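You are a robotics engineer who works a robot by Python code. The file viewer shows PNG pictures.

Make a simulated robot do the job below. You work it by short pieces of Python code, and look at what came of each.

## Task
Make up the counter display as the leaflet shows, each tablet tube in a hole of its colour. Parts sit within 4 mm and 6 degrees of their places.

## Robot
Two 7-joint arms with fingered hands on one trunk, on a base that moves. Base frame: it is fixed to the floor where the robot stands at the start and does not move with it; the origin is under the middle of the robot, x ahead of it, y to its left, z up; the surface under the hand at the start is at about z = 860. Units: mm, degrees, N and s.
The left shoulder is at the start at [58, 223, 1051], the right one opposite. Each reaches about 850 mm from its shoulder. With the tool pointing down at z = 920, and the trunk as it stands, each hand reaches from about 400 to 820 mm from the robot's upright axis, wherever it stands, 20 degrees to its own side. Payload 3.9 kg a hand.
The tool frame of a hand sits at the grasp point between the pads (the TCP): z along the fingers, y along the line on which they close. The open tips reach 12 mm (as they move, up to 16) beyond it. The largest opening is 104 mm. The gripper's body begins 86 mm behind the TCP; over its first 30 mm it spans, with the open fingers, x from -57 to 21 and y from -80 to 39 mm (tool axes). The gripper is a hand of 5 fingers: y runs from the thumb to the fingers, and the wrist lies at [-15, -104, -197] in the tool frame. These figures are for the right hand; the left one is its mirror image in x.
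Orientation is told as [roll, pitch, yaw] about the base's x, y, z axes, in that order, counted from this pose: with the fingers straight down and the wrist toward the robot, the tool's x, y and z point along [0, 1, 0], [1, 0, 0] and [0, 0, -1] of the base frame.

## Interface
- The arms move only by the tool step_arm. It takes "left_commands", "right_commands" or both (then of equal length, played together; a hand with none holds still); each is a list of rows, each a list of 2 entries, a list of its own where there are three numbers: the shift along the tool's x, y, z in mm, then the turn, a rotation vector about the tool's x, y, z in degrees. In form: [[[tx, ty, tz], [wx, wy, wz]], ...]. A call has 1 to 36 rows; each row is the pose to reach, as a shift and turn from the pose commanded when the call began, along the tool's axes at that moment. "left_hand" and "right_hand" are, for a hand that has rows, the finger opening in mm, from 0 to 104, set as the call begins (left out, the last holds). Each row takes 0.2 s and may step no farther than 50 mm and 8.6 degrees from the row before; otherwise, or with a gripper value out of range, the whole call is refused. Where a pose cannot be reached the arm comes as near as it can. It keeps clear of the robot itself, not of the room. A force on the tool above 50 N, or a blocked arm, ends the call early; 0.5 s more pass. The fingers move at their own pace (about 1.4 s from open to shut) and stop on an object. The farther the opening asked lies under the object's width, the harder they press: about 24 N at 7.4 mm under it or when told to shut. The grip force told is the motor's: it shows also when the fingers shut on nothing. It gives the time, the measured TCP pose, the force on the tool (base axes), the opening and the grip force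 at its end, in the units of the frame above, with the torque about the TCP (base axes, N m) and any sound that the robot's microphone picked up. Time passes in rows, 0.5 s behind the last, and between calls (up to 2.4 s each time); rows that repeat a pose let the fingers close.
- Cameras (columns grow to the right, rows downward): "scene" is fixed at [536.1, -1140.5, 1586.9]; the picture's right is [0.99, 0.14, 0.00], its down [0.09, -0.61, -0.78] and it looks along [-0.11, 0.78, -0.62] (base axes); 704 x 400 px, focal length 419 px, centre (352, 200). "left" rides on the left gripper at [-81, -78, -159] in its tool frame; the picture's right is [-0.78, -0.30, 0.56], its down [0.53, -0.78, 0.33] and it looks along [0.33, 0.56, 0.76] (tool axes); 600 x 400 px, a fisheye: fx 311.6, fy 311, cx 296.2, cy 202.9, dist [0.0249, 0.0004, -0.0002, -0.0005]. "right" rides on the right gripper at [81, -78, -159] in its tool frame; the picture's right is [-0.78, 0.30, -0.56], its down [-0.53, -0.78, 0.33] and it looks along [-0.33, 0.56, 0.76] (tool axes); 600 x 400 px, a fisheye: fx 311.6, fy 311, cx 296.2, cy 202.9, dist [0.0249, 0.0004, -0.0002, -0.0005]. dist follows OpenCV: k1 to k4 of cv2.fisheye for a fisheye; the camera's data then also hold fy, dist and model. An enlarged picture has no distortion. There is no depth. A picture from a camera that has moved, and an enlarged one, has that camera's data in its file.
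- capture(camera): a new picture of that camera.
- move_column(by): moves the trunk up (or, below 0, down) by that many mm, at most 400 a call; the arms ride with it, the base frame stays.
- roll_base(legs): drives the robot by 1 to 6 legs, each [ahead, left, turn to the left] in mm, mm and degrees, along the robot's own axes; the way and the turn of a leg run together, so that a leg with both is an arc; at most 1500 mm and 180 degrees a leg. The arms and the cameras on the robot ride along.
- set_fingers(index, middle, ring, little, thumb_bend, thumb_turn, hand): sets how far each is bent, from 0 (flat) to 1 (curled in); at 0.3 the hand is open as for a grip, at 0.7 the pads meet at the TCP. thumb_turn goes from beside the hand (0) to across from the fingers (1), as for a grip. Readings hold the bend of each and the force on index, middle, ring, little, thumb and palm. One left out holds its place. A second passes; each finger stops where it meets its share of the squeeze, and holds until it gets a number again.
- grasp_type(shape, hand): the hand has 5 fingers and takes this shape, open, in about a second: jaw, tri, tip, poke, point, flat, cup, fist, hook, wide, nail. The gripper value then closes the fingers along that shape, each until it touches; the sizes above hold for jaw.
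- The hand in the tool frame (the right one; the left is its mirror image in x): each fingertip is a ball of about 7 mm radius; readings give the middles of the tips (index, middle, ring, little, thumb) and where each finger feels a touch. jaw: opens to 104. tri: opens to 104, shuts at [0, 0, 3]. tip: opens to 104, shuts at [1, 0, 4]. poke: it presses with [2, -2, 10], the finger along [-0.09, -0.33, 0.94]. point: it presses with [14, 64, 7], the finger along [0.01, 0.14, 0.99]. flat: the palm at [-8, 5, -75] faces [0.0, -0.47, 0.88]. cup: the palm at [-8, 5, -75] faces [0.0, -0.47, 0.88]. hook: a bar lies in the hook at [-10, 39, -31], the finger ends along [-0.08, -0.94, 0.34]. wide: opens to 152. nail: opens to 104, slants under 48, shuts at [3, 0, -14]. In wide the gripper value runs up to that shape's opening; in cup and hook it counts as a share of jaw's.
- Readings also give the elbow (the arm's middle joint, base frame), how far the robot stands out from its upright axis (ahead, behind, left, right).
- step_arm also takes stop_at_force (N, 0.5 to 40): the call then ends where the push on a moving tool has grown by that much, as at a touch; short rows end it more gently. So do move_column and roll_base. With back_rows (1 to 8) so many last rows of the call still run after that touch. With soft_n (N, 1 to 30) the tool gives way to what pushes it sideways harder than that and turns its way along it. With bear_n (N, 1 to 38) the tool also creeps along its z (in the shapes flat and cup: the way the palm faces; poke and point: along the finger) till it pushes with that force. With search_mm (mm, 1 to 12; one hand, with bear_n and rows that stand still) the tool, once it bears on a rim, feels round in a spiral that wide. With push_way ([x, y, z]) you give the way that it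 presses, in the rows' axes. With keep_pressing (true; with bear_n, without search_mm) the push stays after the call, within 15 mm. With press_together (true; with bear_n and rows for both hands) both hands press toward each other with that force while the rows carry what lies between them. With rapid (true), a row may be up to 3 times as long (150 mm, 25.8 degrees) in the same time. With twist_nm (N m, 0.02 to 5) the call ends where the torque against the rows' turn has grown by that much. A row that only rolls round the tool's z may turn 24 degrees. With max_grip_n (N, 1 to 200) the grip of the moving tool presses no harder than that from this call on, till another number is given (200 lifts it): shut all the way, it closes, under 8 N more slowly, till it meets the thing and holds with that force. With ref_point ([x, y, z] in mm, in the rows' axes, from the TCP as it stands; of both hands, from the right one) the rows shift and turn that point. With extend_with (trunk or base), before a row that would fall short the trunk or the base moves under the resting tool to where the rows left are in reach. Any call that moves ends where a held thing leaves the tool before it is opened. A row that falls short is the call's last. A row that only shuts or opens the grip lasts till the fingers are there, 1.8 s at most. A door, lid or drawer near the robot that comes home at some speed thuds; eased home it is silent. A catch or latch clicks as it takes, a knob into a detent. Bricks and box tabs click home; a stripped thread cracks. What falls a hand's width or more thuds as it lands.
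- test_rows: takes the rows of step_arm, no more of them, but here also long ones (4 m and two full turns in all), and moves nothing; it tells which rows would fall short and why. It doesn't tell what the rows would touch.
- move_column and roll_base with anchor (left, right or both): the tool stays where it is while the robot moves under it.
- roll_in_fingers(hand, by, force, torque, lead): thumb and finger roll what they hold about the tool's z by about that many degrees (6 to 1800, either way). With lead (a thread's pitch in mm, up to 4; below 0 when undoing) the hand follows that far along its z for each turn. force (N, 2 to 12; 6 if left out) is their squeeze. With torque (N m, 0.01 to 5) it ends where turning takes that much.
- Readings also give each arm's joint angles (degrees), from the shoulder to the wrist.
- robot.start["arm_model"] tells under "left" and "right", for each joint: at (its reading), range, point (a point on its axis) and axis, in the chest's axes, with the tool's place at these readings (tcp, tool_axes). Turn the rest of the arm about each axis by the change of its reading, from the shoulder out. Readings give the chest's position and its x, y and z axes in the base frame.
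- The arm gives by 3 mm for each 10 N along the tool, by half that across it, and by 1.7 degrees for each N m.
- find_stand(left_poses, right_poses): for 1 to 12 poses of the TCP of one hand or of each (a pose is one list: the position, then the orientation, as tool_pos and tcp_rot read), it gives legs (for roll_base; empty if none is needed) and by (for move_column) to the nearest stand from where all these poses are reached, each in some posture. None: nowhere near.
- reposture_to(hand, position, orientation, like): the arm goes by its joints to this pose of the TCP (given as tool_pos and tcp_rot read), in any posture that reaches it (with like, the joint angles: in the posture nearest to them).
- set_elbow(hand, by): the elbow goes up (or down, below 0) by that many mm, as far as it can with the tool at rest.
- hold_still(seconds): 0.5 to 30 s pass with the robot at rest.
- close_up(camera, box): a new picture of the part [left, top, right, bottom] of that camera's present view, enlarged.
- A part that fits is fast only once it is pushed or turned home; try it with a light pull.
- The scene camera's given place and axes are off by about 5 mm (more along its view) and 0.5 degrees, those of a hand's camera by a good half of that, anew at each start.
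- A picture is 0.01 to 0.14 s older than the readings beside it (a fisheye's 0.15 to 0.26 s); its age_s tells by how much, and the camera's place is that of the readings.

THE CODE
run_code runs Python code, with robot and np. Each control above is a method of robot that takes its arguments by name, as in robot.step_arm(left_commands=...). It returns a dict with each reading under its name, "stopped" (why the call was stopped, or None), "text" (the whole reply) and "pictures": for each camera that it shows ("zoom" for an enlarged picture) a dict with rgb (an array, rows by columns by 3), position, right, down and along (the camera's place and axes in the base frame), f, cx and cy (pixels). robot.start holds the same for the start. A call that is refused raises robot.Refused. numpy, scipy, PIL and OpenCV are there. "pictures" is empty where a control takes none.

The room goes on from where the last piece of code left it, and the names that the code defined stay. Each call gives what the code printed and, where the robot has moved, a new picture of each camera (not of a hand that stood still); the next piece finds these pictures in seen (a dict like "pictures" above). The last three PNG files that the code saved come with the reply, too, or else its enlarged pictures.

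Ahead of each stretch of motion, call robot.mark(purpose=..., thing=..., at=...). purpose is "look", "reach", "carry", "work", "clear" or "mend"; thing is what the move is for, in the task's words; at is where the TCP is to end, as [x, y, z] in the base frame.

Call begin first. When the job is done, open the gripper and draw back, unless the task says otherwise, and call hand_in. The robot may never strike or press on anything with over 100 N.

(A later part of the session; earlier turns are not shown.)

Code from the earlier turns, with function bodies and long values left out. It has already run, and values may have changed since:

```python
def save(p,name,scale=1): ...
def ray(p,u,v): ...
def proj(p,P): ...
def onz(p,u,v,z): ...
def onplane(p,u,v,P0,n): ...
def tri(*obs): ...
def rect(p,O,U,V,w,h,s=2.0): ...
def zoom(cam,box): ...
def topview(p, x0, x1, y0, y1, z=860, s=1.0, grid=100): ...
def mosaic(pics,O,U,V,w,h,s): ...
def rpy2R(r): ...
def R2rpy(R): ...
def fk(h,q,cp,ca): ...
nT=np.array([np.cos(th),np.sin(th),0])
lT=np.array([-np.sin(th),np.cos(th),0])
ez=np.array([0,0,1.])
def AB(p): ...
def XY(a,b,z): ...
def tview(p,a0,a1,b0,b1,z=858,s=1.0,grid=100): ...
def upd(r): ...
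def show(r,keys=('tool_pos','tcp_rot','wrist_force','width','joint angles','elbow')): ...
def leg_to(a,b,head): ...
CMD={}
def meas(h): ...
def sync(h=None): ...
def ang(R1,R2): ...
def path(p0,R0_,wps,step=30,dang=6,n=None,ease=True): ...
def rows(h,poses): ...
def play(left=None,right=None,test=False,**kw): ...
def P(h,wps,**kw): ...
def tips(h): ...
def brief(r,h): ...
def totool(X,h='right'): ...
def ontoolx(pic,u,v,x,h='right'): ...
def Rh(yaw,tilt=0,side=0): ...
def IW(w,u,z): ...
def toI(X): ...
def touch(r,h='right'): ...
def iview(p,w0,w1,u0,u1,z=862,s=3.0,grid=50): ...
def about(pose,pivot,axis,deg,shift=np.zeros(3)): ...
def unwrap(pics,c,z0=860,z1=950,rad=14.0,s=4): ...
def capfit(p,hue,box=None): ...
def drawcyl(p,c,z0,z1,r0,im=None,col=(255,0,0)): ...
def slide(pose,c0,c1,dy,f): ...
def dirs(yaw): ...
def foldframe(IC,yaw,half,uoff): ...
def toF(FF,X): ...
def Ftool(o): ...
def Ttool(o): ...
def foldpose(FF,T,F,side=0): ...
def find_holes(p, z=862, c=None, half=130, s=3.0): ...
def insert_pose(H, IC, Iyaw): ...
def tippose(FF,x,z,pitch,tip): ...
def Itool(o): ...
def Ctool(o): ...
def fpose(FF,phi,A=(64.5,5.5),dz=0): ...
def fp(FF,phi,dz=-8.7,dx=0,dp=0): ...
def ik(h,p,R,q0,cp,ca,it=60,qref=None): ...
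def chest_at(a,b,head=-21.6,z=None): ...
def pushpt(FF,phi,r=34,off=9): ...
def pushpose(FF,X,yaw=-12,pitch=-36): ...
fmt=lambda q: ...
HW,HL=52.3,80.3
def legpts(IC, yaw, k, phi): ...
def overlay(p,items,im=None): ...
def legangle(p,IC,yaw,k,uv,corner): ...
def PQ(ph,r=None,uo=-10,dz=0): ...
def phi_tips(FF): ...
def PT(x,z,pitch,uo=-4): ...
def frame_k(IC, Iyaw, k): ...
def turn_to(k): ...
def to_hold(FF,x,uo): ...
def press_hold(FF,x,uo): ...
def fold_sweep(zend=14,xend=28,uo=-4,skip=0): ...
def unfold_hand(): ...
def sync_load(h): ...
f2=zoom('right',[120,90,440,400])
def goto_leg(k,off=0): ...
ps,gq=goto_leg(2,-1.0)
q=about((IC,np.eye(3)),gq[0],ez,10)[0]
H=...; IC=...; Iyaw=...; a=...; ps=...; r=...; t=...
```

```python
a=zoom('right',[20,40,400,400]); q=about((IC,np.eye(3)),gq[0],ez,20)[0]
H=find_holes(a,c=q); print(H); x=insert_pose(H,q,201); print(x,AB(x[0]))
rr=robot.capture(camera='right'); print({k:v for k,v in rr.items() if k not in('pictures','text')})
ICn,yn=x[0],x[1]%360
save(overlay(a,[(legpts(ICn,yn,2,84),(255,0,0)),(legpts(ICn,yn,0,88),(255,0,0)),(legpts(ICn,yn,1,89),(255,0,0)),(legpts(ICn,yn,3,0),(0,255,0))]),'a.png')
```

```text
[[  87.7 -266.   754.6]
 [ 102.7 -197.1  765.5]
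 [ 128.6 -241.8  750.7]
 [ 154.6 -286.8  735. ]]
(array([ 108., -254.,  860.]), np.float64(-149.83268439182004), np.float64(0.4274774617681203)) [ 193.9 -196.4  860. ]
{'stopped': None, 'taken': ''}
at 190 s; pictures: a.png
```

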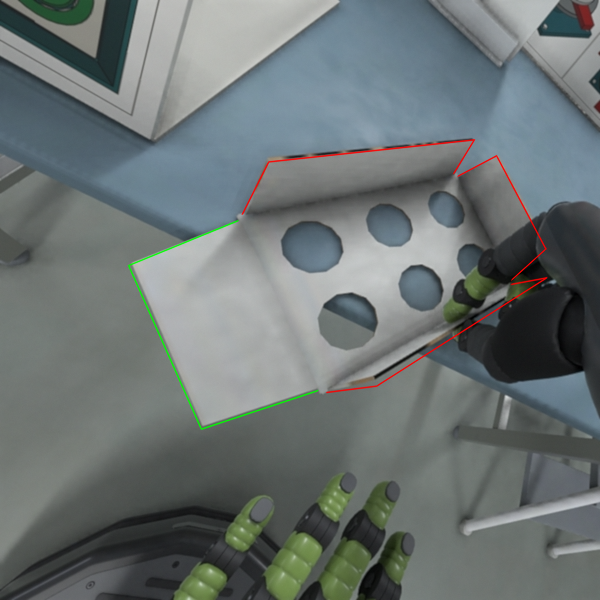

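```python
r=upd(robot.hold_still(seconds=0.5)); brief(r,'right'); touch(r)
a=zoom('right',[20,40,400,400]); H=find_holes(a,c=ICn); x=insert_pose(H,ICn,yn); print(x)
IC,Iyaw=x[0],x[1]%360
F2=frame_k(IC,Iyaw,2); print(toF(F2,tips('right')))
z=zoom('right',[230,190,350,310]); save(z,'z.png')
```

```text
stopped: None | t 190.6 | pos [59.8, -281.5, 893.9] rot [0.2, 0.0, -23.9] F [-0.7, 0.5, 0.5] T [-0.02, -0.01, -0.02] w 0.0 ff [8.2, 0.0, 0.0, 0.0, 9.0, 0.0]
   touch [[1.6, -3.0, 1.1], None, None, None, [-0.6, 1.4, -4.3]] 
   tips [[6.0, -3.2, 1.5], [-9.4, -3.2, -55.3], [-25.2, -6.5, -64.6], [-35.7, -6.6, -69.1], [-6.0, 2.1, -0.9]] grip 12.2 bend [0.73, 0.99, 1.0, 1.0, 0.73, 1.0]
(array([  90.6, -247.4,  860. ]), np.float64(-126.36258773613328), np.float64(0.5493169166377356))
[[ 11.7   9.1  32.4]
 [ -3.5   5.7  89.2]
 [-19.7   5.5  98.4]
 [-29.9   3.3 102.9]
 [  1.2   1.3  34.8]]
at 191 s; pictures: scene, z.png
```

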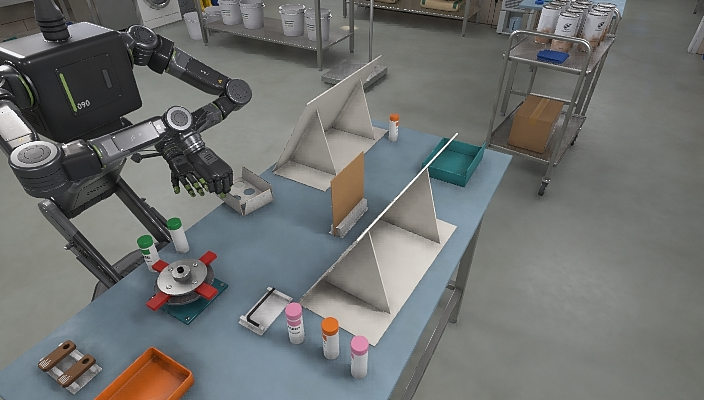

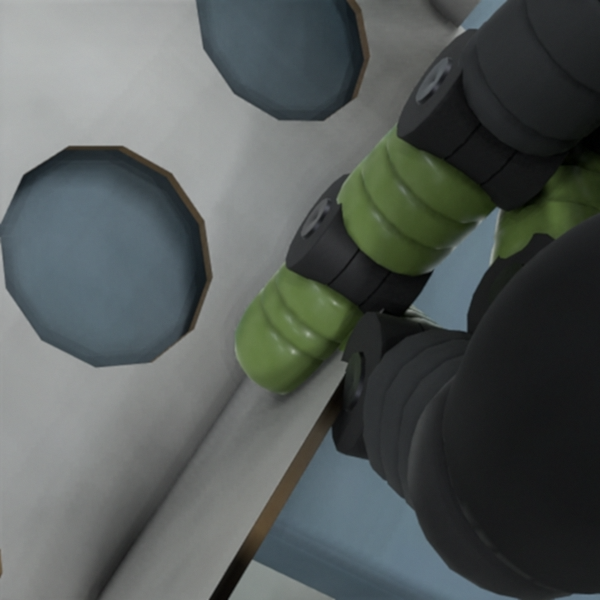

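```python
p,R=CMD['right']; tgt=XY(232,-296,p[2])
robot.mark(purpose='carry',thing='insert card, last leg over the table edge',at=tgt.tolist())
ps=P('right',[(p+nT*40-lT*18,R),(tgt,R)],n=6)
r=play(right=ps); brief(r,'right'); touch(r)
a=zoom('right',[20,40,400,400]); q=XY(237,-243,860); H=find_holes(a,c=q); print(H); x=insert_pose(H,q,244); print(x,AB(x[0]))
```

```text
stopped: None | t 192.4 | pos [106.3, -361.0, 894.9] rot [0.2, 0.0, -23.9] F [-0.9, -0.1, 0.1] T [-0.02, 0.0, -0.01] w 0.0 ff [7.9, 0.1, 0.0, 0.0, 8.3, 0.0]
    ["right joints allow a turn about the tool's z of: [90.0, -110.0]"]
   touch [[3.5, -4.0, 0.8], None, None, None, [0.3, 0.7, -5.8]] 
   tips [[7.4, -3.2, 1.2], [-8.7, -2.9, -59.3], [-24.8, -4.3, -66.2], [-37.5, -6.4, -70.1], [-5.3, 1.5, -1.3]] grip 12.1 bend [0.73, 1.0, 1.0, 1.0, 0.73, 1.0]
[[  79.9 -312.8  786.7]
 [ 105.4 -272.1  787.7]
 [ 124.  -341.   774.6]
 [ 149.6 -300.   782.4]
 [ 168.  -369.   732.7]
 [ 193.2 -327.7  745.9]]
(array([ 136.7, -320.4,  860. ]), np.float64(-122.29407617315842), np.float64(0.5914850389374351)) [ 245.  -247.6  860. ]
at 192 s; pictures: scene, right, 333_zoom.png
```

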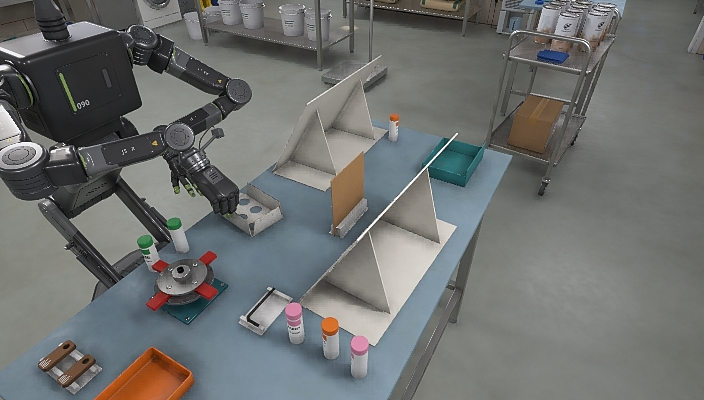

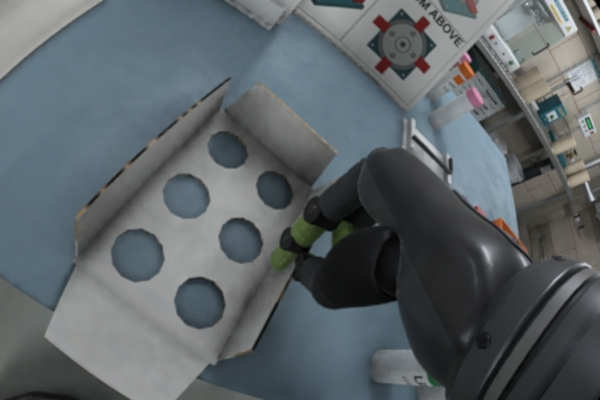

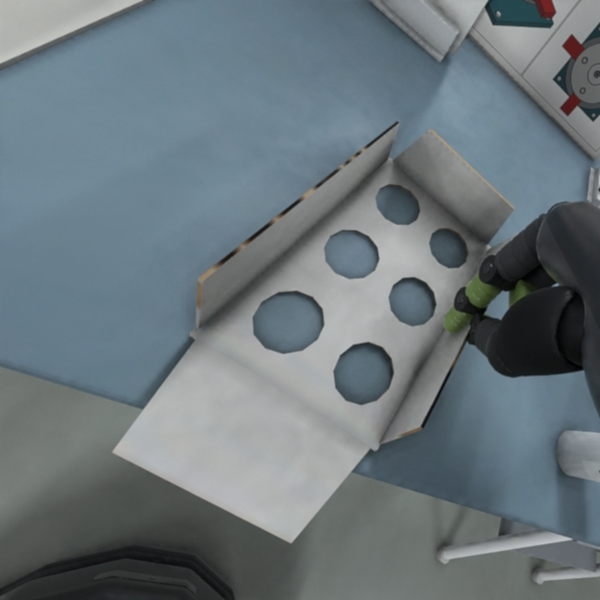

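```python
IC,Iyaw=x[0],x[1]%360
ICt=XY(157+HL-1,-243,860); dy=248.4+3-Iyaw
p,R=CMD['right']; ps=[about((p,R),IC,ez,dy*f,(ICt-IC)*f) for f in (0.2,0.55,0.85,1)]
r=play(right=ps); brief(r,'right')
a=zoom('right',[20,40,400,400]); H=find_holes(a,c=ICt); x=insert_pose(H,ICt,250); print(len(H),x,AB(x[0]))
IC,Iyaw=x[0],x[1]%360
FF=frame_k(IC,Iyaw,3)
hq=(FF['O']+FF['w']*56+FF['u']*2+ez*13,Rh(FF['yaw']+90))
robot.mark(purpose='reach',thing='insert card, hold the deck',at=hq[0].tolist())
p,R=CMD['right']; y0=R2rpy(R)[2]; print(y0)
ps=[(p,Rh(y0+7)),(p+ez*5,Rh(y0+15))]+path(p+ez*5,Rh(y0+15),[(p+ez*32,Rh(y0+30)),(hq[0]*0.6+0.4*p+ez*48,Rh(FF['yaw']+84)),(hq[0]+ez*36,hq[1]),(hq[0]+ez*8,hq[1])],step=22,dang=7)
print(np.c_[toF(FF,np.array([q[0] for q in ps])),[R2rpy(q[1])[2] for q in ps]])
print(play(right=ps,test=True))
```

```text
stopped: None | t 193.5 | pos [110.6, -359.0, 894.2] rot [-0.3, 0.1, -10.4] F [-0.5, -0.4, 0.5] T [0.02, 0.02, 0.0] w 0.0 ff [8.3, 0.0, 0.1, 0.1, 8.6, 0.0]
    ["right joints allow a turn about the tool's z of: [100.0, -90.0]"]
6 (array([ 131.8, -313.3,  860. ]), np.float64(-109.60094342973439), np.float64(0.8993526937047989)) [ 237.9 -242.8  860. ]
-10.248203591319376
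[[ 75.7 -50.1  35.   -3.2]
 [ 75.7 -50.1  40.    4.8]
 [ 75.7 -50.1  45.6   7.9]
 [ 75.7 -50.1  52.8  11.9]
 [ 75.7 -50.1  61.4  16.6]
 [ 75.1 -48.5  67.1  22. ]
 [ 73.5 -44.4  67.5  27.9]
 [ 71.9 -40.   67.9  34.2]
 [ 70.2 -35.5  68.3  40.6]
 [ 68.5 -31.   68.7  47.1]
 [ 66.8 -26.4  69.1  53.6]
 [ 65.1 -22.1  69.5  59.8]
 [ 62.8 -16.   67.   65.2]
 [ 58.4  -4.4  55.4  68.6]
 [ 56.    2.   43.4  70.4]
 [ 56.    2.   30.8  70.4]
 [ 56.    2.   21.   70.4]]
every row is in reach
right fingertips at the last pose, as now bent (base frame): [[102.0, -304.0, 879.0], [118.0, -307.0, 939.0], [132.0, -315.0, 946.0], [143.0, -321.0, 950.0], [115.0, -302.0, 881.0]]
at 194 s; pictures: scene, right, 336_zoom.png
```

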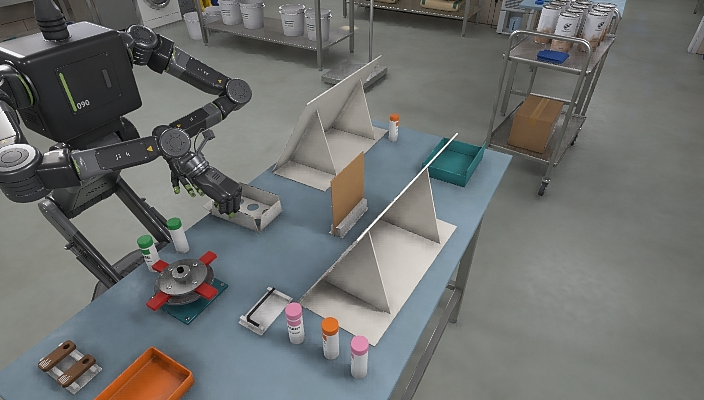

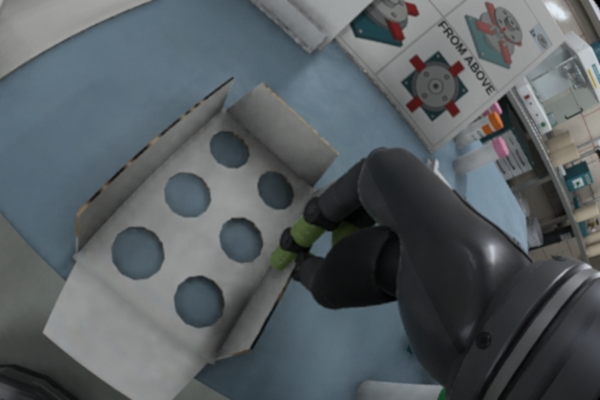

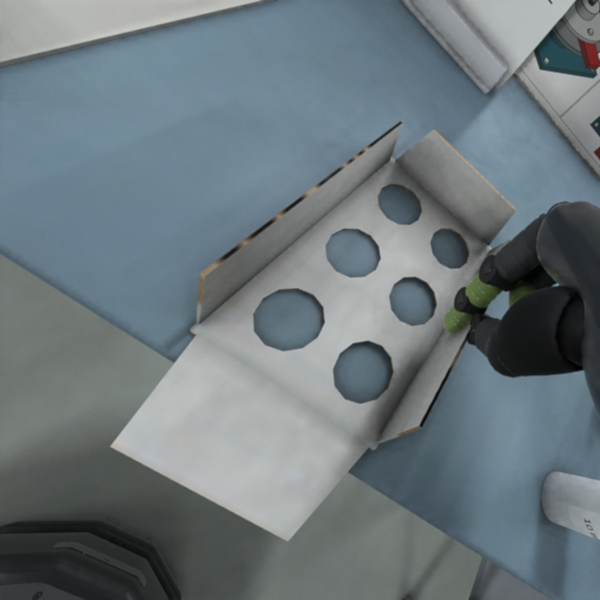

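```python
r=play(right=ps[:13],right_hand=26,max_grip_n=200); brief(r,'right'); touch(r)
a=zoom('right',[120,60,460,400]); H=find_holes(a,c=IC); print(H); x=insert_pose(H,IC,Iyaw); print(x,AB(x[0]))
```

```text
stopped: None | t 196.6 | pos [109.8, -322.2, 926.2] rot [-0.1, 0.1, 65.4] F [-0.6, 0.5, 0.4] T [0.01, -0.02, 0.02] w 24.6 ff [0.1, 0.0, 0.0, 0.1, 0.0, 0.0]
    ["right joints allow a turn about the tool's z of: [170.0, -20.0]"]
   touch None 
   tips [[-0.2, 19.9, 3.9], [-9.5, -3.6, -47.4], [-24.8, -6.8, -54.6], [-35.8, -7.9, -61.8], [0.0, -20.8, 3.1]] grip 0.0 bend [0.59, 0.93, 0.95, 0.96, 0.61, 1.0]
[[ 113.8 -274.3  622.1]
 [ 157.2 -254.5  712.8]]
(array([ 169. , -275.4,  860. ]), np.float64(-65.42979919881137), np.float64(1.8278043462798053)) [ 258.5 -193.9  860. ]
at 197 s; pictures: scene, right, 340_zoom.png
```

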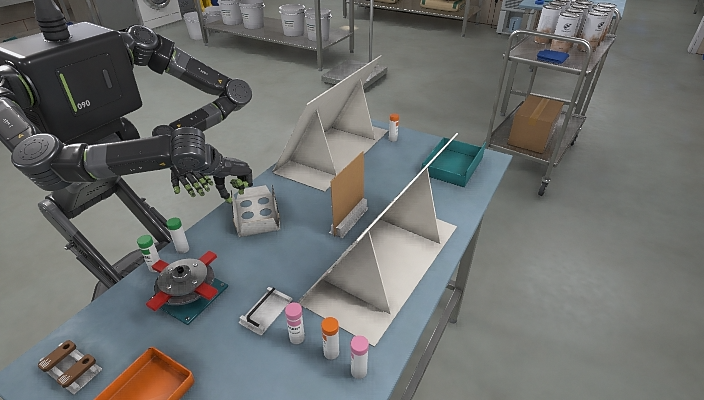

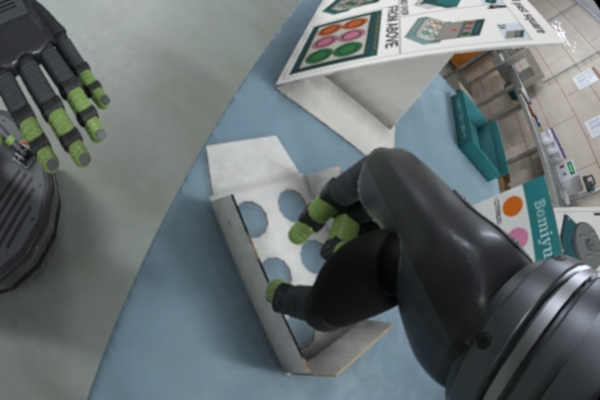

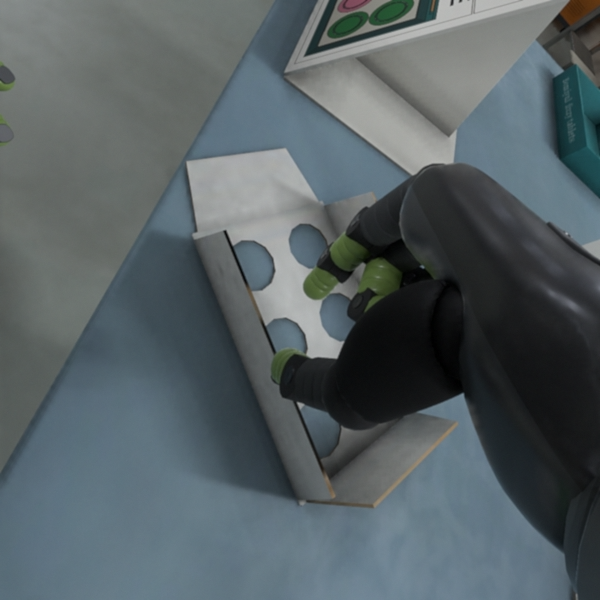

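```python
from scipy.optimize import least_squares
def fit_card(p,obs,IC0,y0,angs):
    # obs: (leg, corner, u, v)
    def res(x): return np.concatenate([proj(p,legpts([x[0],x[1]],x[2],k,angs[k])[c])-[u,v] for k,c,u,v in obs])
    s=least_squares(res,[IC0[0],IC0[1],y0]); return np.array([s.x[0],s.x[1],860.]),s.x[2],np.abs(s.fun).max()
A4=[88,89,84,0]
for o in ([(3,1,187,161),(3,2,286,149),(2,0,300,500)],[(3,2,187,161),(3,1,286,149),(2,3,300,500)],[(3,1,187,161),(3,2,286,149),(2,3,300,500)],[(3,2,187,161),(3,1,286,149),(2,0,300,500)]):
    print(fit_card(a,o,XY(240,-243,860),198,A4))
best=min([fit_card(a,o,XY(240,-243,860),198,A4) for o in ([(3,1,187,161),(3,2,286,149),(2,0,300,500)],[(3,2,187,161),(3,1,286,149),(2,3,300,500)],[(3,1,187,161),(3,2,286,149),(2,3,300,500)],[(3,2,187,161),(3,1,286,149),(2,0,300,500)])],key=lambda t:t[2])
IC,Iyaw=best[:2]; print(AB(IC),Iyaw)
def holes3(IC,yaw,z=862,r=16):
    w,u=dirs(yaw); th=np.linspace(0,2*np.pi,25)
    return [np.array([IC[0],IC[1],z])+w*i*24+u*j*51.8+r*(np.cos(th)[:,None]*w+np.sin(th)[:,None]*u) for i in(-1,1) for j in(-1,0,1)]
save(overlay(a,[(legpts(IC,Iyaw,k,A4[k]),(255,0,0)) for k in range(4)]+[(h,(0,255,0)) for h in holes3(IC,Iyaw)]),'a.png')
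```

```text
(array([ 158.9, -311.6,  860. ]), np.float64(204.47328680803213), np.float64(0.4695568687207867))
(array([ 226.5, -302.6,  860. ]), np.float64(246.81703088577714), np.float64(157.56803912867713))
(array([ 209.8, -336.3,  860. ]), np.float64(229.8983000453294), np.float64(147.60345223084272))
(array([ 164.7, -309.5,  860. ]), np.float64(203.66542060148012), np.float64(107.72472194176282))
[ 262.4 -231.2  860. ] 204.47328680803213
at 197 s; pictures: a.png
```

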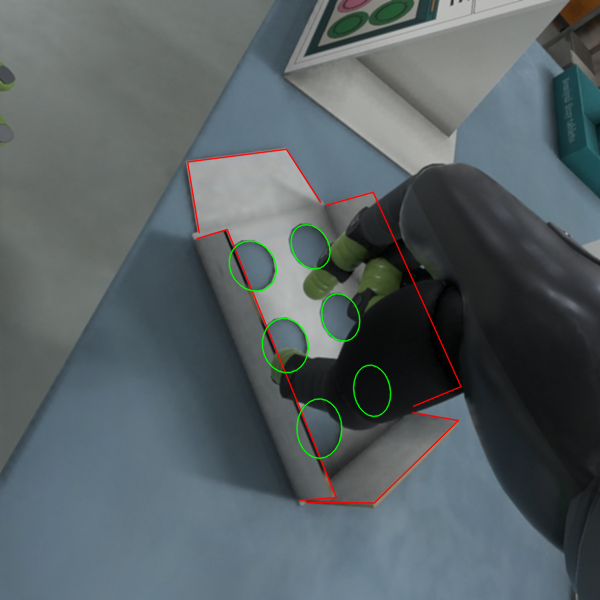

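```python
F2=frame_k(IC,Iyaw,2); g=F2['O']-F2['w']*2.5+F2['u']*3+ez*34; Rg=Rh(F2['yaw'])
robot.mark(purpose='mend',thing='insert card, grip its leg anew to turn it',at=g.tolist())
r=upd(robot.set_fingers(hand='right',index=0.6,middle=0.6,thumb_bend=0.6)); touch(r)
ps=P('right',[(g+ez*32,Rh(F2['yaw']+4)),(g+ez*22,Rg),(g,Rg)],step=22,dang=7)
r=play(right=ps); brief(r,'right'); print(toF(F2,tips('right')))
r=upd(robot.set_fingers(hand='right',index=0.71,middle=0.71,thumb_bend=0.71)); brief(r,'right'); touch(r)
a=zoom('right',[60,0,420,360]); H=find_holes(a,c=IC); print(H); print(insert_pose(H,IC,Iyaw))
```

```text
touch None 
   tips [[6.4, 19.9, 4.6], [-9.8, 5.1, -24.2], [-24.8, -6.8, -54.6], [-35.8, -7.9, -61.8], [0.0, -20.8, 3.1]] grip 0.0 bend [0.6, 0.79, 0.95, 0.96, 0.61, 1.0]
stopped: None | t 200.2 | pos [107.8, -332.1, 893.3] rot [0.1, 0.2, 24.7] F [0.0, 1.0, 0.2] T [0.0, -0.04, -0.03] w 26.9 ff [0.0, 0.0, 0.0, 0.1, 0.0, 0.0]
    ["right joints allow a turn about the tool's z of: [130.0, -60.0]"]
[[ 17.1   9.   28.6]
 [ 17.3  -8.6  28.7]
 [ -9.2 -22.4  87.9]
 [-10.3 -33.5  95.1]
 [-23.5   2.4  30.3]]
stopped: None | t 201.5 | pos [109.1, -331.4, 892.0] rot [0.1, 0.2, 24.7] F [-0.1, 0.0, -0.4] T [0.01, 0.03, -0.01] w 0.1 ff [5.1, 1.8, 0.1, 0.1, 7.0, 0.0]
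   touch [[3.1, -2.0, 2.7], [-10.5, -1.4, 2.3], None, None, [0.9, -3.4, 1.5]] 
   tips [[3.7, 2.8, 2.4], [-10.3, 4.1, 1.5], [-24.8, -6.8, -54.6], [-35.8, -7.9, -61.8], [-1.8, -9.5, 3.0]] grip 7.1 bend [0.71, 0.71, 0.95, 0.96, 0.68, 1.0]
[[ 115.5 -277.1  696.9]
 [ 159.4 -258.3  748.4]
 [ 179.5 -305.   637.5]]
(array([ 157.8, -315. ,  860. ]), np.float64(-156.58574010261643), np.float64(0.46440385906737447))
at 202 s; pictures: scene, right, 345_zoom.png
```

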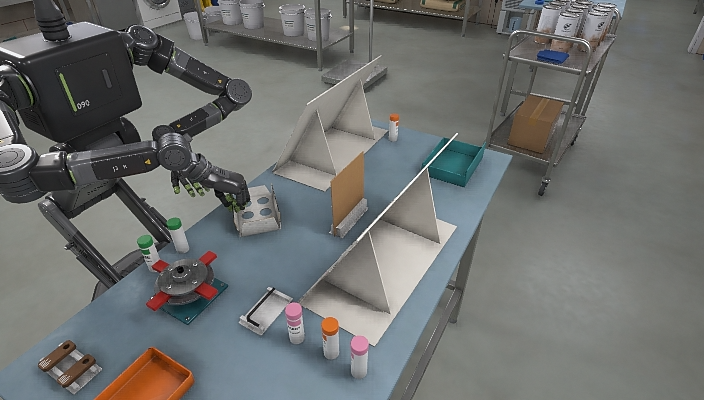

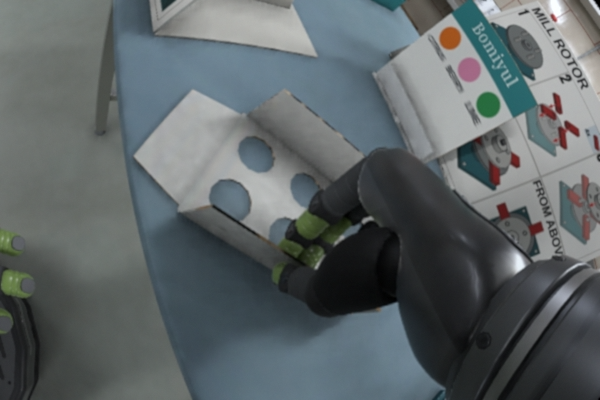

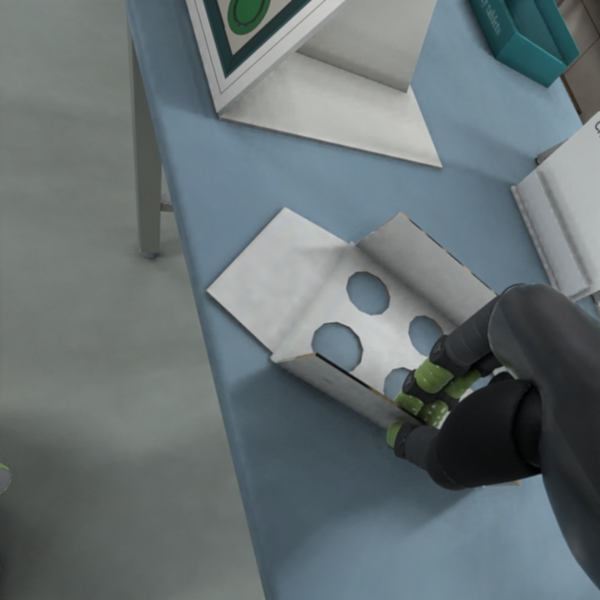

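```python
IC,Iyaw,e=insert_pose(H,IC,Iyaw); Iyaw%=360
ICt=XY(157+HL,-243,860); dy=248.4-Iyaw
p,R=CMD['right']; n=8; t=np.arange(1,n+1)/n; f=0.4*t+0.6*(3*t*t-2*t**3)
ps=[about((p,R),IC,ez,dy*x,(ICt-IC)*x+ez*(2.5*min(1,x*6,(1-x)*6)+0.8*x)) for x in f]
robot.mark(purpose='carry',thing='insert card, last leg over the table edge',at=ps[-1][0].tolist())
r=play(right=ps); brief(r,'right'); touch(r)
a=zoom('right',[60,0,420,360]); H=find_holes(a,c=ICt); x=insert_pose(H,ICt,248.4); print(len(H),x,AB(x[0]))
```

```text
stopped: None | t 203.5 | pos [107.8, -358.6, 894.0] rot [0.0, -0.2, 69.5] F [-0.2, 0.5, 0.3] T [0.0, 0.0, -0.02] w 0.1 ff [5.3, 2.2, 0.0, 0.0, 7.5, 0.1]
    ["right joints allow a turn about the tool's z of: [180.0, -10.0]"]
   touch [[4.7, -0.7, 2.9], [-9.8, -1.0, 2.7], None, None, [-0.1, -3.3, 1.8]] 
   tips [[5.9, 4.4, 3.7], [-11.2, 5.7, 1.8], [-24.8, -6.8, -54.6], [-35.8, -7.9, -61.8], [-0.2, -7.7, 3.0]] grip 7.5 bend [0.71, 0.71, 0.95, 0.96, 0.7, 1.0]
3 (array([ 130.9, -312. ,  860. ]), np.float64(-109.26944392432675), np.float64(0.5029766009038781)) [ 236.6 -241.9  860. ]
at 204 s; pictures: scene, right, 348_zoom.png
```

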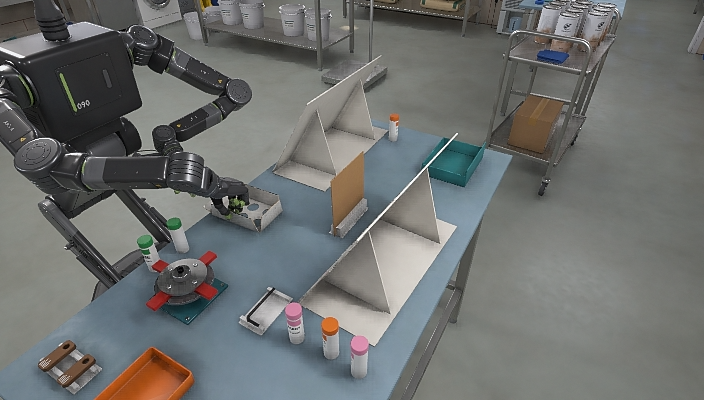

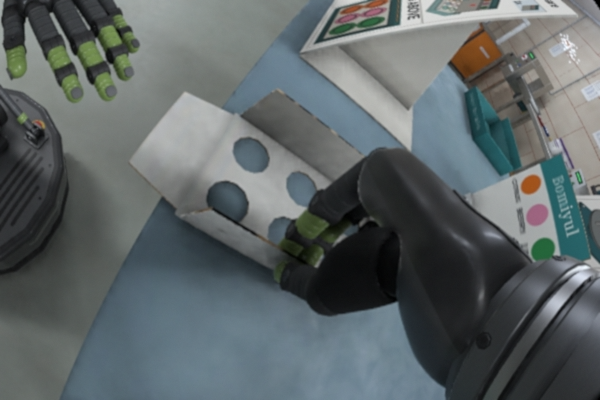

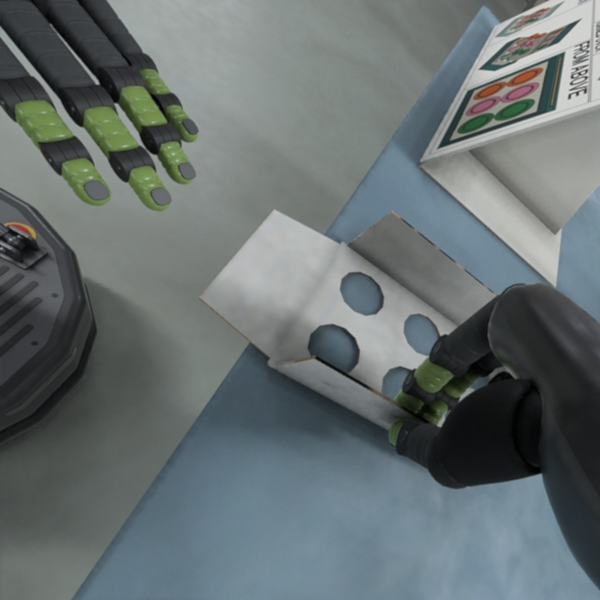

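```python
IC,Iyaw=x[0],x[1]%360
FF=frame_k(IC,Iyaw,3)
ps,hq=to_hold(FF,57,-2)
r=upd(robot.set_fingers(hand='right',index=0.63,middle=0.63,thumb_bend=0.63)); touch(r)
p,R=CMD['right']
ps=path(p,R,[(p+ez*30,R),(hq[0]*0.7+0.3*p+ez*47,hq[1]),(hq[0]+ez*28,hq[1]),(hq[0]+ez*8,hq[1])],step=22)
print(toF(FF,np.array([q[0] for q in ps])))
r=play(right=ps); brief(r,'right'); print(toF(FF,tips('right')))
a=zoom('right',[60,40,420,400]); H=find_holes(a,c=IC); print(H,insert_pose(H,IC,Iyaw) if len(H)>1 else None)
```

```text
touch None 
   tips [[6.4, 16.1, 3.9], [-10.8, 16.2, 2.3], [-24.8, -6.8, -54.6], [-35.8, -7.9, -61.8], [-1.7, -16.7, 1.6]] grip 0.1 bend [0.63, 0.64, 0.95, 0.96, 0.62, 1.0]
[[ 74.1 -53.4  46.5]
 [ 74.1 -53.4  63.4]
 [ 68.2 -35.8  65.7]
 [ 61.8 -16.6  65.1]
 [ 58.5  -6.4  48.3]
 [ 57.   -2.   32.7]
 [ 57.   -2.   21. ]]
stopped: None | t 206.3 | pos [108.4, -305.8, 879.5] rot [0.1, 0.0, 70.6] F [-0.2, -0.5, 0.5] T [0.02, -0.03, 0.0] w 19.3 ff [0.1, 0.0, 0.1, 0.1, 0.1, 0.0]
    ["right joints allow a turn about the tool's z of: [170.0, -20.0]"]
[[ 50.6  14.5  15.6]
 [ 67.8  14.6  17.2]
 [ 81.9  -8.4  74.1]
 [ 92.9  -9.5  81.2]
 [ 58.6 -18.3  17.9]]
[[  66.5 -322.7  709.1]
 [  78.  -278.5  682.8]] (array([ 122.4, -313.6,  860. ]), np.float64(-104.50634760158583), np.float64(1.1586344141333598))
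at 206 s; pictures: scene, right, 352_zoom.png
```

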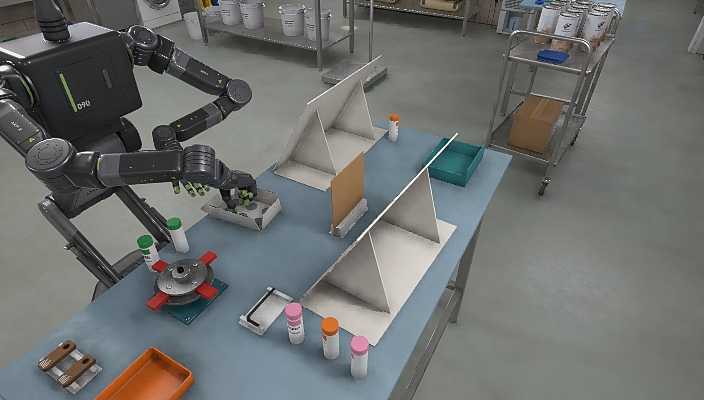

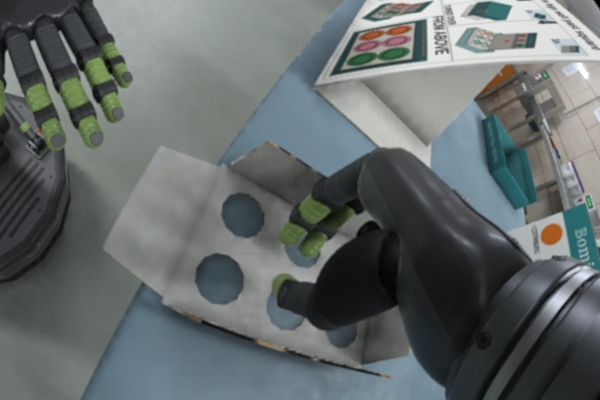

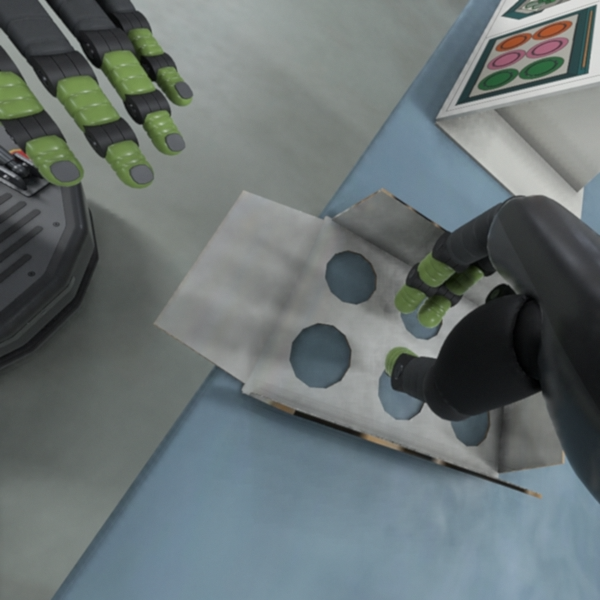

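```python
A4=[88,89,84,0]
b=fit_card(a,[(3,1,155,323),(3,2,244,191),(2,0,499,474),(0,1,381,189)],IC,Iyaw,A4); print(b)
b=fit_card(a,[(3,1,155,323),(3,2,244,191),(2,0,499,474)],IC,Iyaw,A4); print(b,AB(b[0]))
save(overlay(a,[(legpts(b[0],b[1],k,A4[k]),(255,0,0)) for k in range(4)]+[(h,(0,255,0)) for h in holes3(b[0],b[1])]),'a.png')
print(AB(frame_k(b[0],b[1],3)['O']),toF(frame_k(b[0],b[1],3),tips('right')))
```

```text
(array([ 126.7, -311.1,  860. ]), np.float64(256.4556389749896), np.float64(8.101768120247584))
(array([ 127.1, -310.4,  860. ]), np.float64(256.3417153226212), np.float64(8.352649863060151)) [ 232.4 -241.8  860. ]
[ 152.9 -252.9  860. ] [[ 56.3  16.7  15.6]
 [ 73.4  15.   17.2]
 [ 85.1  -9.3  74.1]
 [ 96.  -11.5  81.2]
 [ 61.  -16.8  17.9]]
at 206 s; pictures: a.png
```

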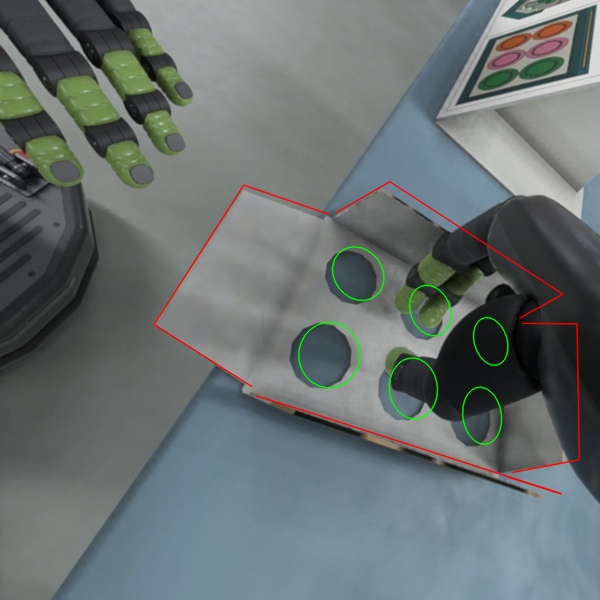

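```python
a=zoom('right',[60,40,420,400]); H=find_holes(a,c=IC); b=insert_pose(H,IC,Iyaw); print(H,b,a['position'],a.get('age_s'))
save(overlay(a,[(legpts(b[0],b[1],k,A4[k]),(255,0,0)) for k in range(4)]+[(h,(0,255,0)) for h in holes3(b[0],b[1])]),'a.png')
```

```text
[[  66.5 -322.7  708.9]
 [  77.9 -278.6  684. ]] (array([ 122.3, -313.7,  860. ]), np.float64(-104.56951401472051), np.float64(1.1949054327152453)) [   4.3 -354.3 1038.5] 0.226
at 206 s; pictures: a.png
```

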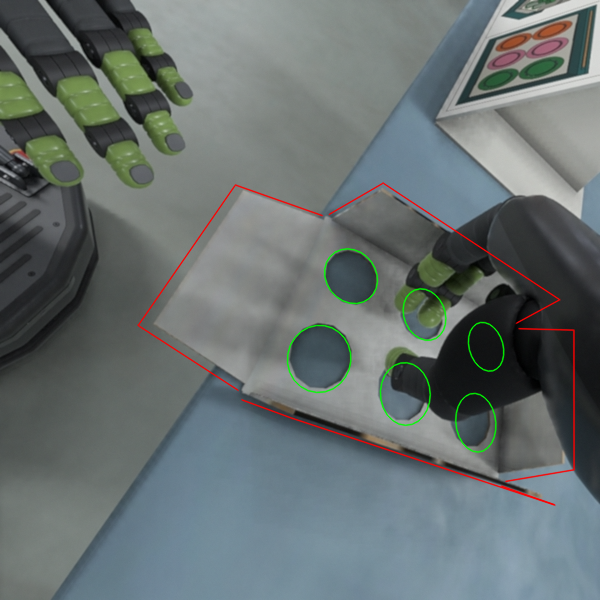

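```python
obs=[(3,1,155,323),(3,2,244,191),(2,0,499,474),(0,1,381,189)]
def res(x):
    p=dict(a); p['position']=a['position']+ez*x[3]
    return np.concatenate([proj(p,legpts([x[0],x[1]],x[2],k,A4[k])[c])-[u,v] for k,c,u,v in obs])
s=least_squares(res,[IC[0],IC[1],Iyaw,0]); print(s.x,np.abs(s.fun).max())
p2=dict(a); p2['position']=a['position']+ez*s.x[3]
H=find_holes(p2,c=IC); print(H,insert_pose(H,IC,Iyaw))
save(overlay(p2,[(legpts(s.x[:2],s.x[2],k,A4[k]),(255,0,0)) for k in range(4)]+[(h,(0,255,0)) for h in holes3(s.x[:2],s.x[2])]),'a.png')
```

```text
[ 127.6 -309.5  255.9    8.3] 1.969477981131206
[[  69.4 -321.2  777.6]
 [  81.6 -274.9  750.9]] (array([ 125.6, -311.3,  860. ]), np.float64(-104.76859946022044), np.float64(0.08863322967255272))
at 206 s; pictures: a.png
```

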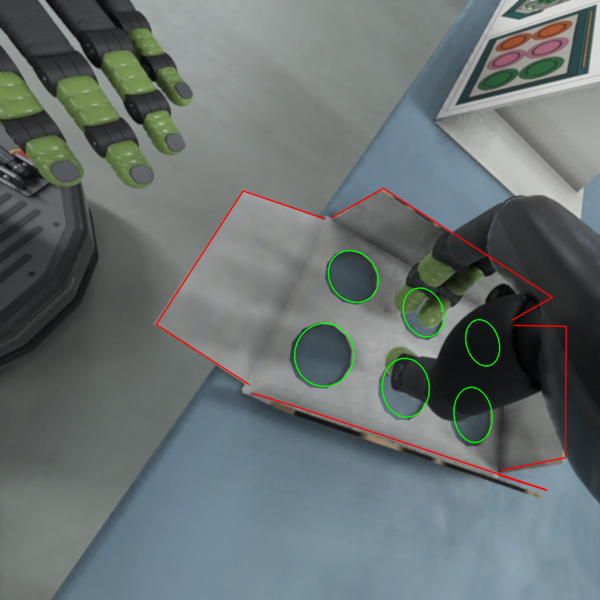

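```python
IC,Iyaw,e=insert_pose(H,IC,Iyaw); Iyaw%=360
FF=frame_k(IC,Iyaw,3); r=press_hold(FF,56,-2); print(toF(FF,tips('right')))
a=zoom('right',[60,40,420,400]); H=find_holes(a,c=IC); b=insert_pose(H,IC,Iyaw); print(H,b)
save(overlay(a,[(legpts(b[0],b[1],k,A4[k]),(255,0,0)) for k in range(4)]+[(h,(0,255,0)) for h in holes3(b[0],b[1])]),'a.png')
```

```text
stopped: None | t 208.0 | pos [101.4, -302.8, 872.0] rot [-0.1, -0.2, 75.6] F [-1.2, 2.7, 12.7] T [0.25, 0.02, 0.02] w 20.7 ff [12.3, 1.1, 0.1, 0.0, 0.0, 0.1]
    ["right joints allow a turn about the tool's z of: [180.0, -20.0]"]
[[ 50.7  15.5   8.9]
 [ 52.  -20.9  11.1]]
[[ 50.7  15.5   8.9]
 [ 66.   16.3   9.3]
 [ 79.5  -4.8  66.6]
 [ 90.5  -5.9  73.8]
 [ 52.  -20.9  11.1]]
[[  69.9 -318.7  761.8]
 [  81.9 -272.9  739.3]] (array([ 126., -309.,  860.]), np.float64(-104.69043240053003), np.float64(0.32298666553208477))
at 208 s; pictures: scene, right, a.png
```

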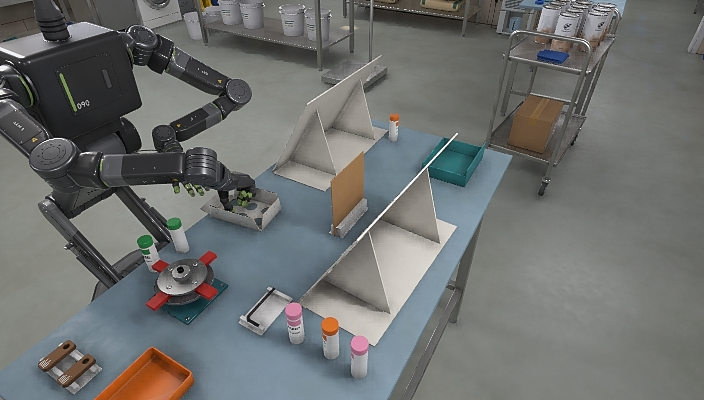

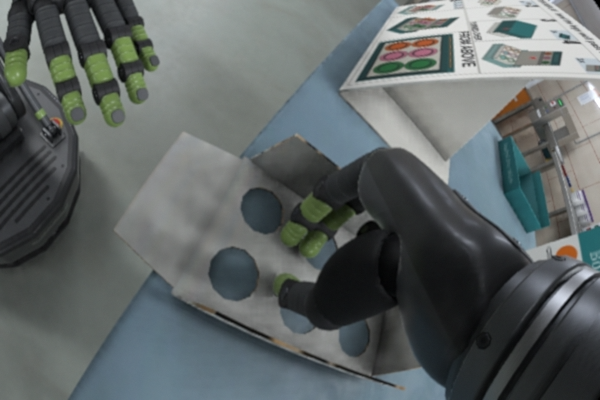

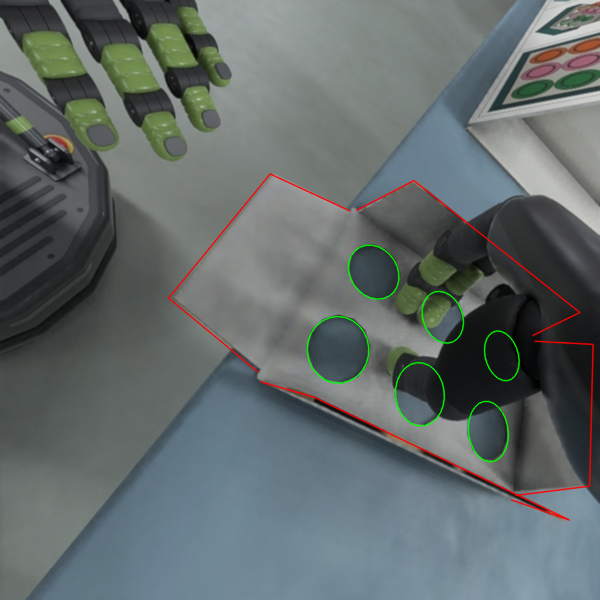

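```python
IC,Iyaw=b[0],b[1]%360; FF=frame_k(IC,Iyaw,3); print(AB(FF['O']),FF['yaw'],toF(FF,tips('right'))[[0,1,4]])
print(ang(CMD['left'][1],PT(-80,-7,-30,-12)[1]),np.linalg.norm(CMD['left'][0]-PT(-80,-7,-30,-12)[0]))
r=fold_sweep(zend=13.5,xend=28,uo=-12)
```

```text
[ 151.2 -250.5  860. ] -14.690432400530028 [[ 50.9  13.2   8.9]
 [ 66.2  14.    9.3]
 [ 52.1 -23.2  11.1]]
8.692635436531585 43.69558834067742
Traceback (most recent call last):
  File "code103", line 3, in <module>
    r=fold_sweep(zend=13.5,xend=28,uo=-12)
  File "code74", line 9, in fold_sweep
    r=play(left=ps); brief(r,'left'); print(r.get('left_mean force'),toF(FF,tips('left'))[:3],phi_tips(FF)); brief(r,'right')
  File "code13", line 28, in play
    r=upd(robot.step_arm(**a,**kw))
          ~~~~~~~~~~~~~~^^^^^^^^^^
Refused: row 1 steps farther than a row can; nothing moved
at 208 s; pictures: scene
```

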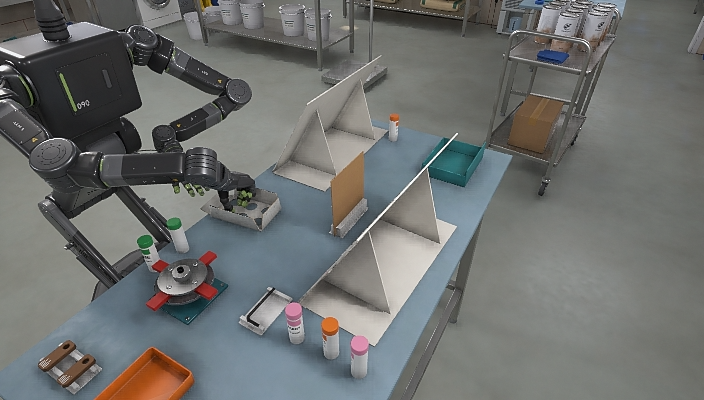

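```python
def fold_sweep(zend=14,xend=28,uo=-4):
    robot.mark(purpose='work',thing='fold a leg of the insert',at=PT(xend,zend,13,uo)[0].tolist())
    wp=[(-80,-7,-30),(-60,-11,-32),(-40,-12,-32),(-34,-4,-32),(-34,7,-32),(-31,16,-30),(-25,23,-24),(-16,28,-17),(-6,30,-9),(5,30,-1),(16,26,6),(24,20,11),(xend,zend+1,13)]+[(xend,zend,13)]*3
    ps=[PT(x,z,pt,uo) for x,z,pt in wp]
    ps=P('left',[ps[0]],n=2)+ps[1:]
    t=play(left=ps,test=True).split('\n')[0]
    if not t.startswith('every'): print(t); return
    r=play(left=ps); brief(r,'left'); print(r.get('left_mean force'),toF(FF,tips('left')),phi_tips(FF)); brief(r,'right')
    return r
r=fold_sweep(zend=13.5,xend=28,uo=-12)
```

```text
stopped: None | t 212.0 | pos [-23.7, -254.3, 879.9] rot [0.0, 12.7, -34.8] F [-2.5, 1.7, 2.6] T [-0.1, -0.23, -0.03] w 96.0 ff [0.1, 3.1, 0.0, 0.0, 0.0, 0.1]
    ["left joints allow a turn about the tool's z of: [150.0, -90.0]"]
[-2.43, 1.28, 2.99] [[ 11.  -30.7  23.6]
 [ 26.1 -12.1  14.8]
 [ 27.8  11.3  21.2]
 [ 14.7  38.2  36.9]
 [-31.1 -45.6  53.6]] [131.8 165.9 155.6]
stopped: None | t 212.0 | pos [102.0, -308.8, 875.2] rot [-0.3, 0.3, 75.2] F [0.1, -3.3, 17.4] T [-0.2, 0.14, -0.05] w 25.4 ff [10.1, 0.1, 0.0, 0.0, 15.0, 0.0]
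    ["left joints allow a turn about the tool's z of: [150.0, -90.0]"]
at 212 s; pictures: scene, right, left
```

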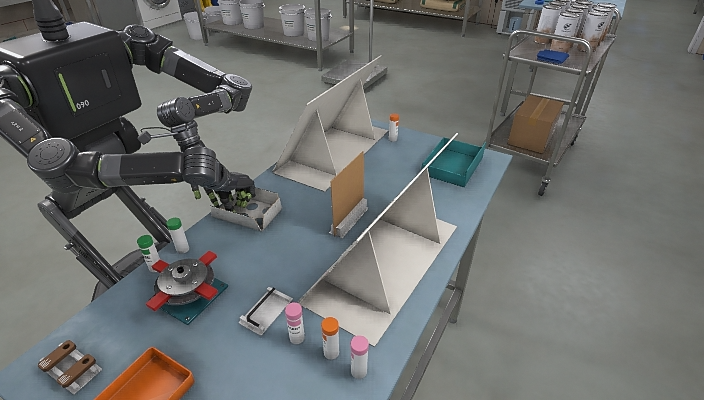

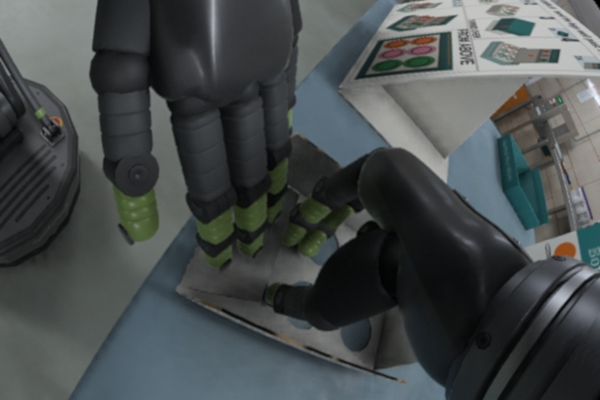

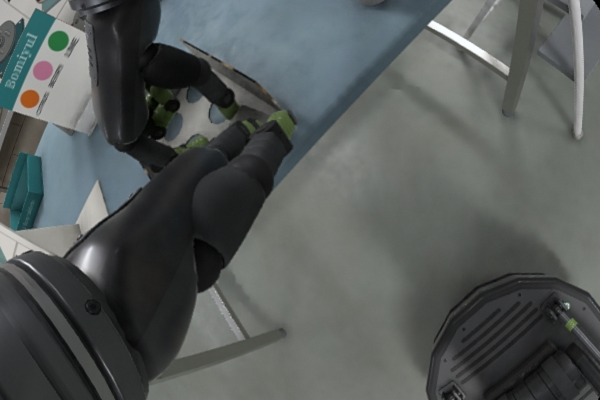

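```python
ps=[PT(24,22,12,-12),PT(10,30,9,-12),PT(-12,33,6,-10),PT(-34,38,4,-4),PT(-52,48,3,6),PT(-62,58,3,16)]
robot.mark(purpose='clear',thing='folded leg of the insert',at=ps[-1][0].tolist())
r=play(left=ps); brief(r,'left'); brief(r,'right')
f2=zoom('right',[120,90,440,400]); H=find_holes(f2,c=IC); print(H)
save(overlay(f2,[(legpts(IC,Iyaw,3,a),c) for a,c in [(80,(255,0,0)),(90,(0,255,0)),(100,(0,0,255))]]+[(h,(0,255,255)) for h in holes3(IC,Iyaw)]),'a.png')
```

```text
stopped: None | t 213.9 | pos [-101.9, -205.3, 903.8] rot [0.0, 2.8, -34.5] F [-0.4, 0.3, 0.2] T [0.01, -0.01, -0.01] w 96.0 ff [0.1, 0.1, 0.0, 0.1, 0.0, 0.1]
    ["left joints allow a turn about the tool's z of: [250.0, -80.0]"]
stopped: None | t 213.9 | pos [102.2, -307.8, 873.7] rot [-0.3, 0.1, 75.4] F [0.3, -2.5, 16.3] T [-0.1, 0.11, -0.05] w 17.1 ff [6.9, 0.0, 0.0, 0.0, 11.2, 0.0]
    ["left joints allow a turn about the tool's z of: [250.0, -80.0]"]
[[  71.7 -318.8  770.4]
 [  83.2 -272.9  739.6]]
at 214 s; pictures: scene, right, left, a.png
```

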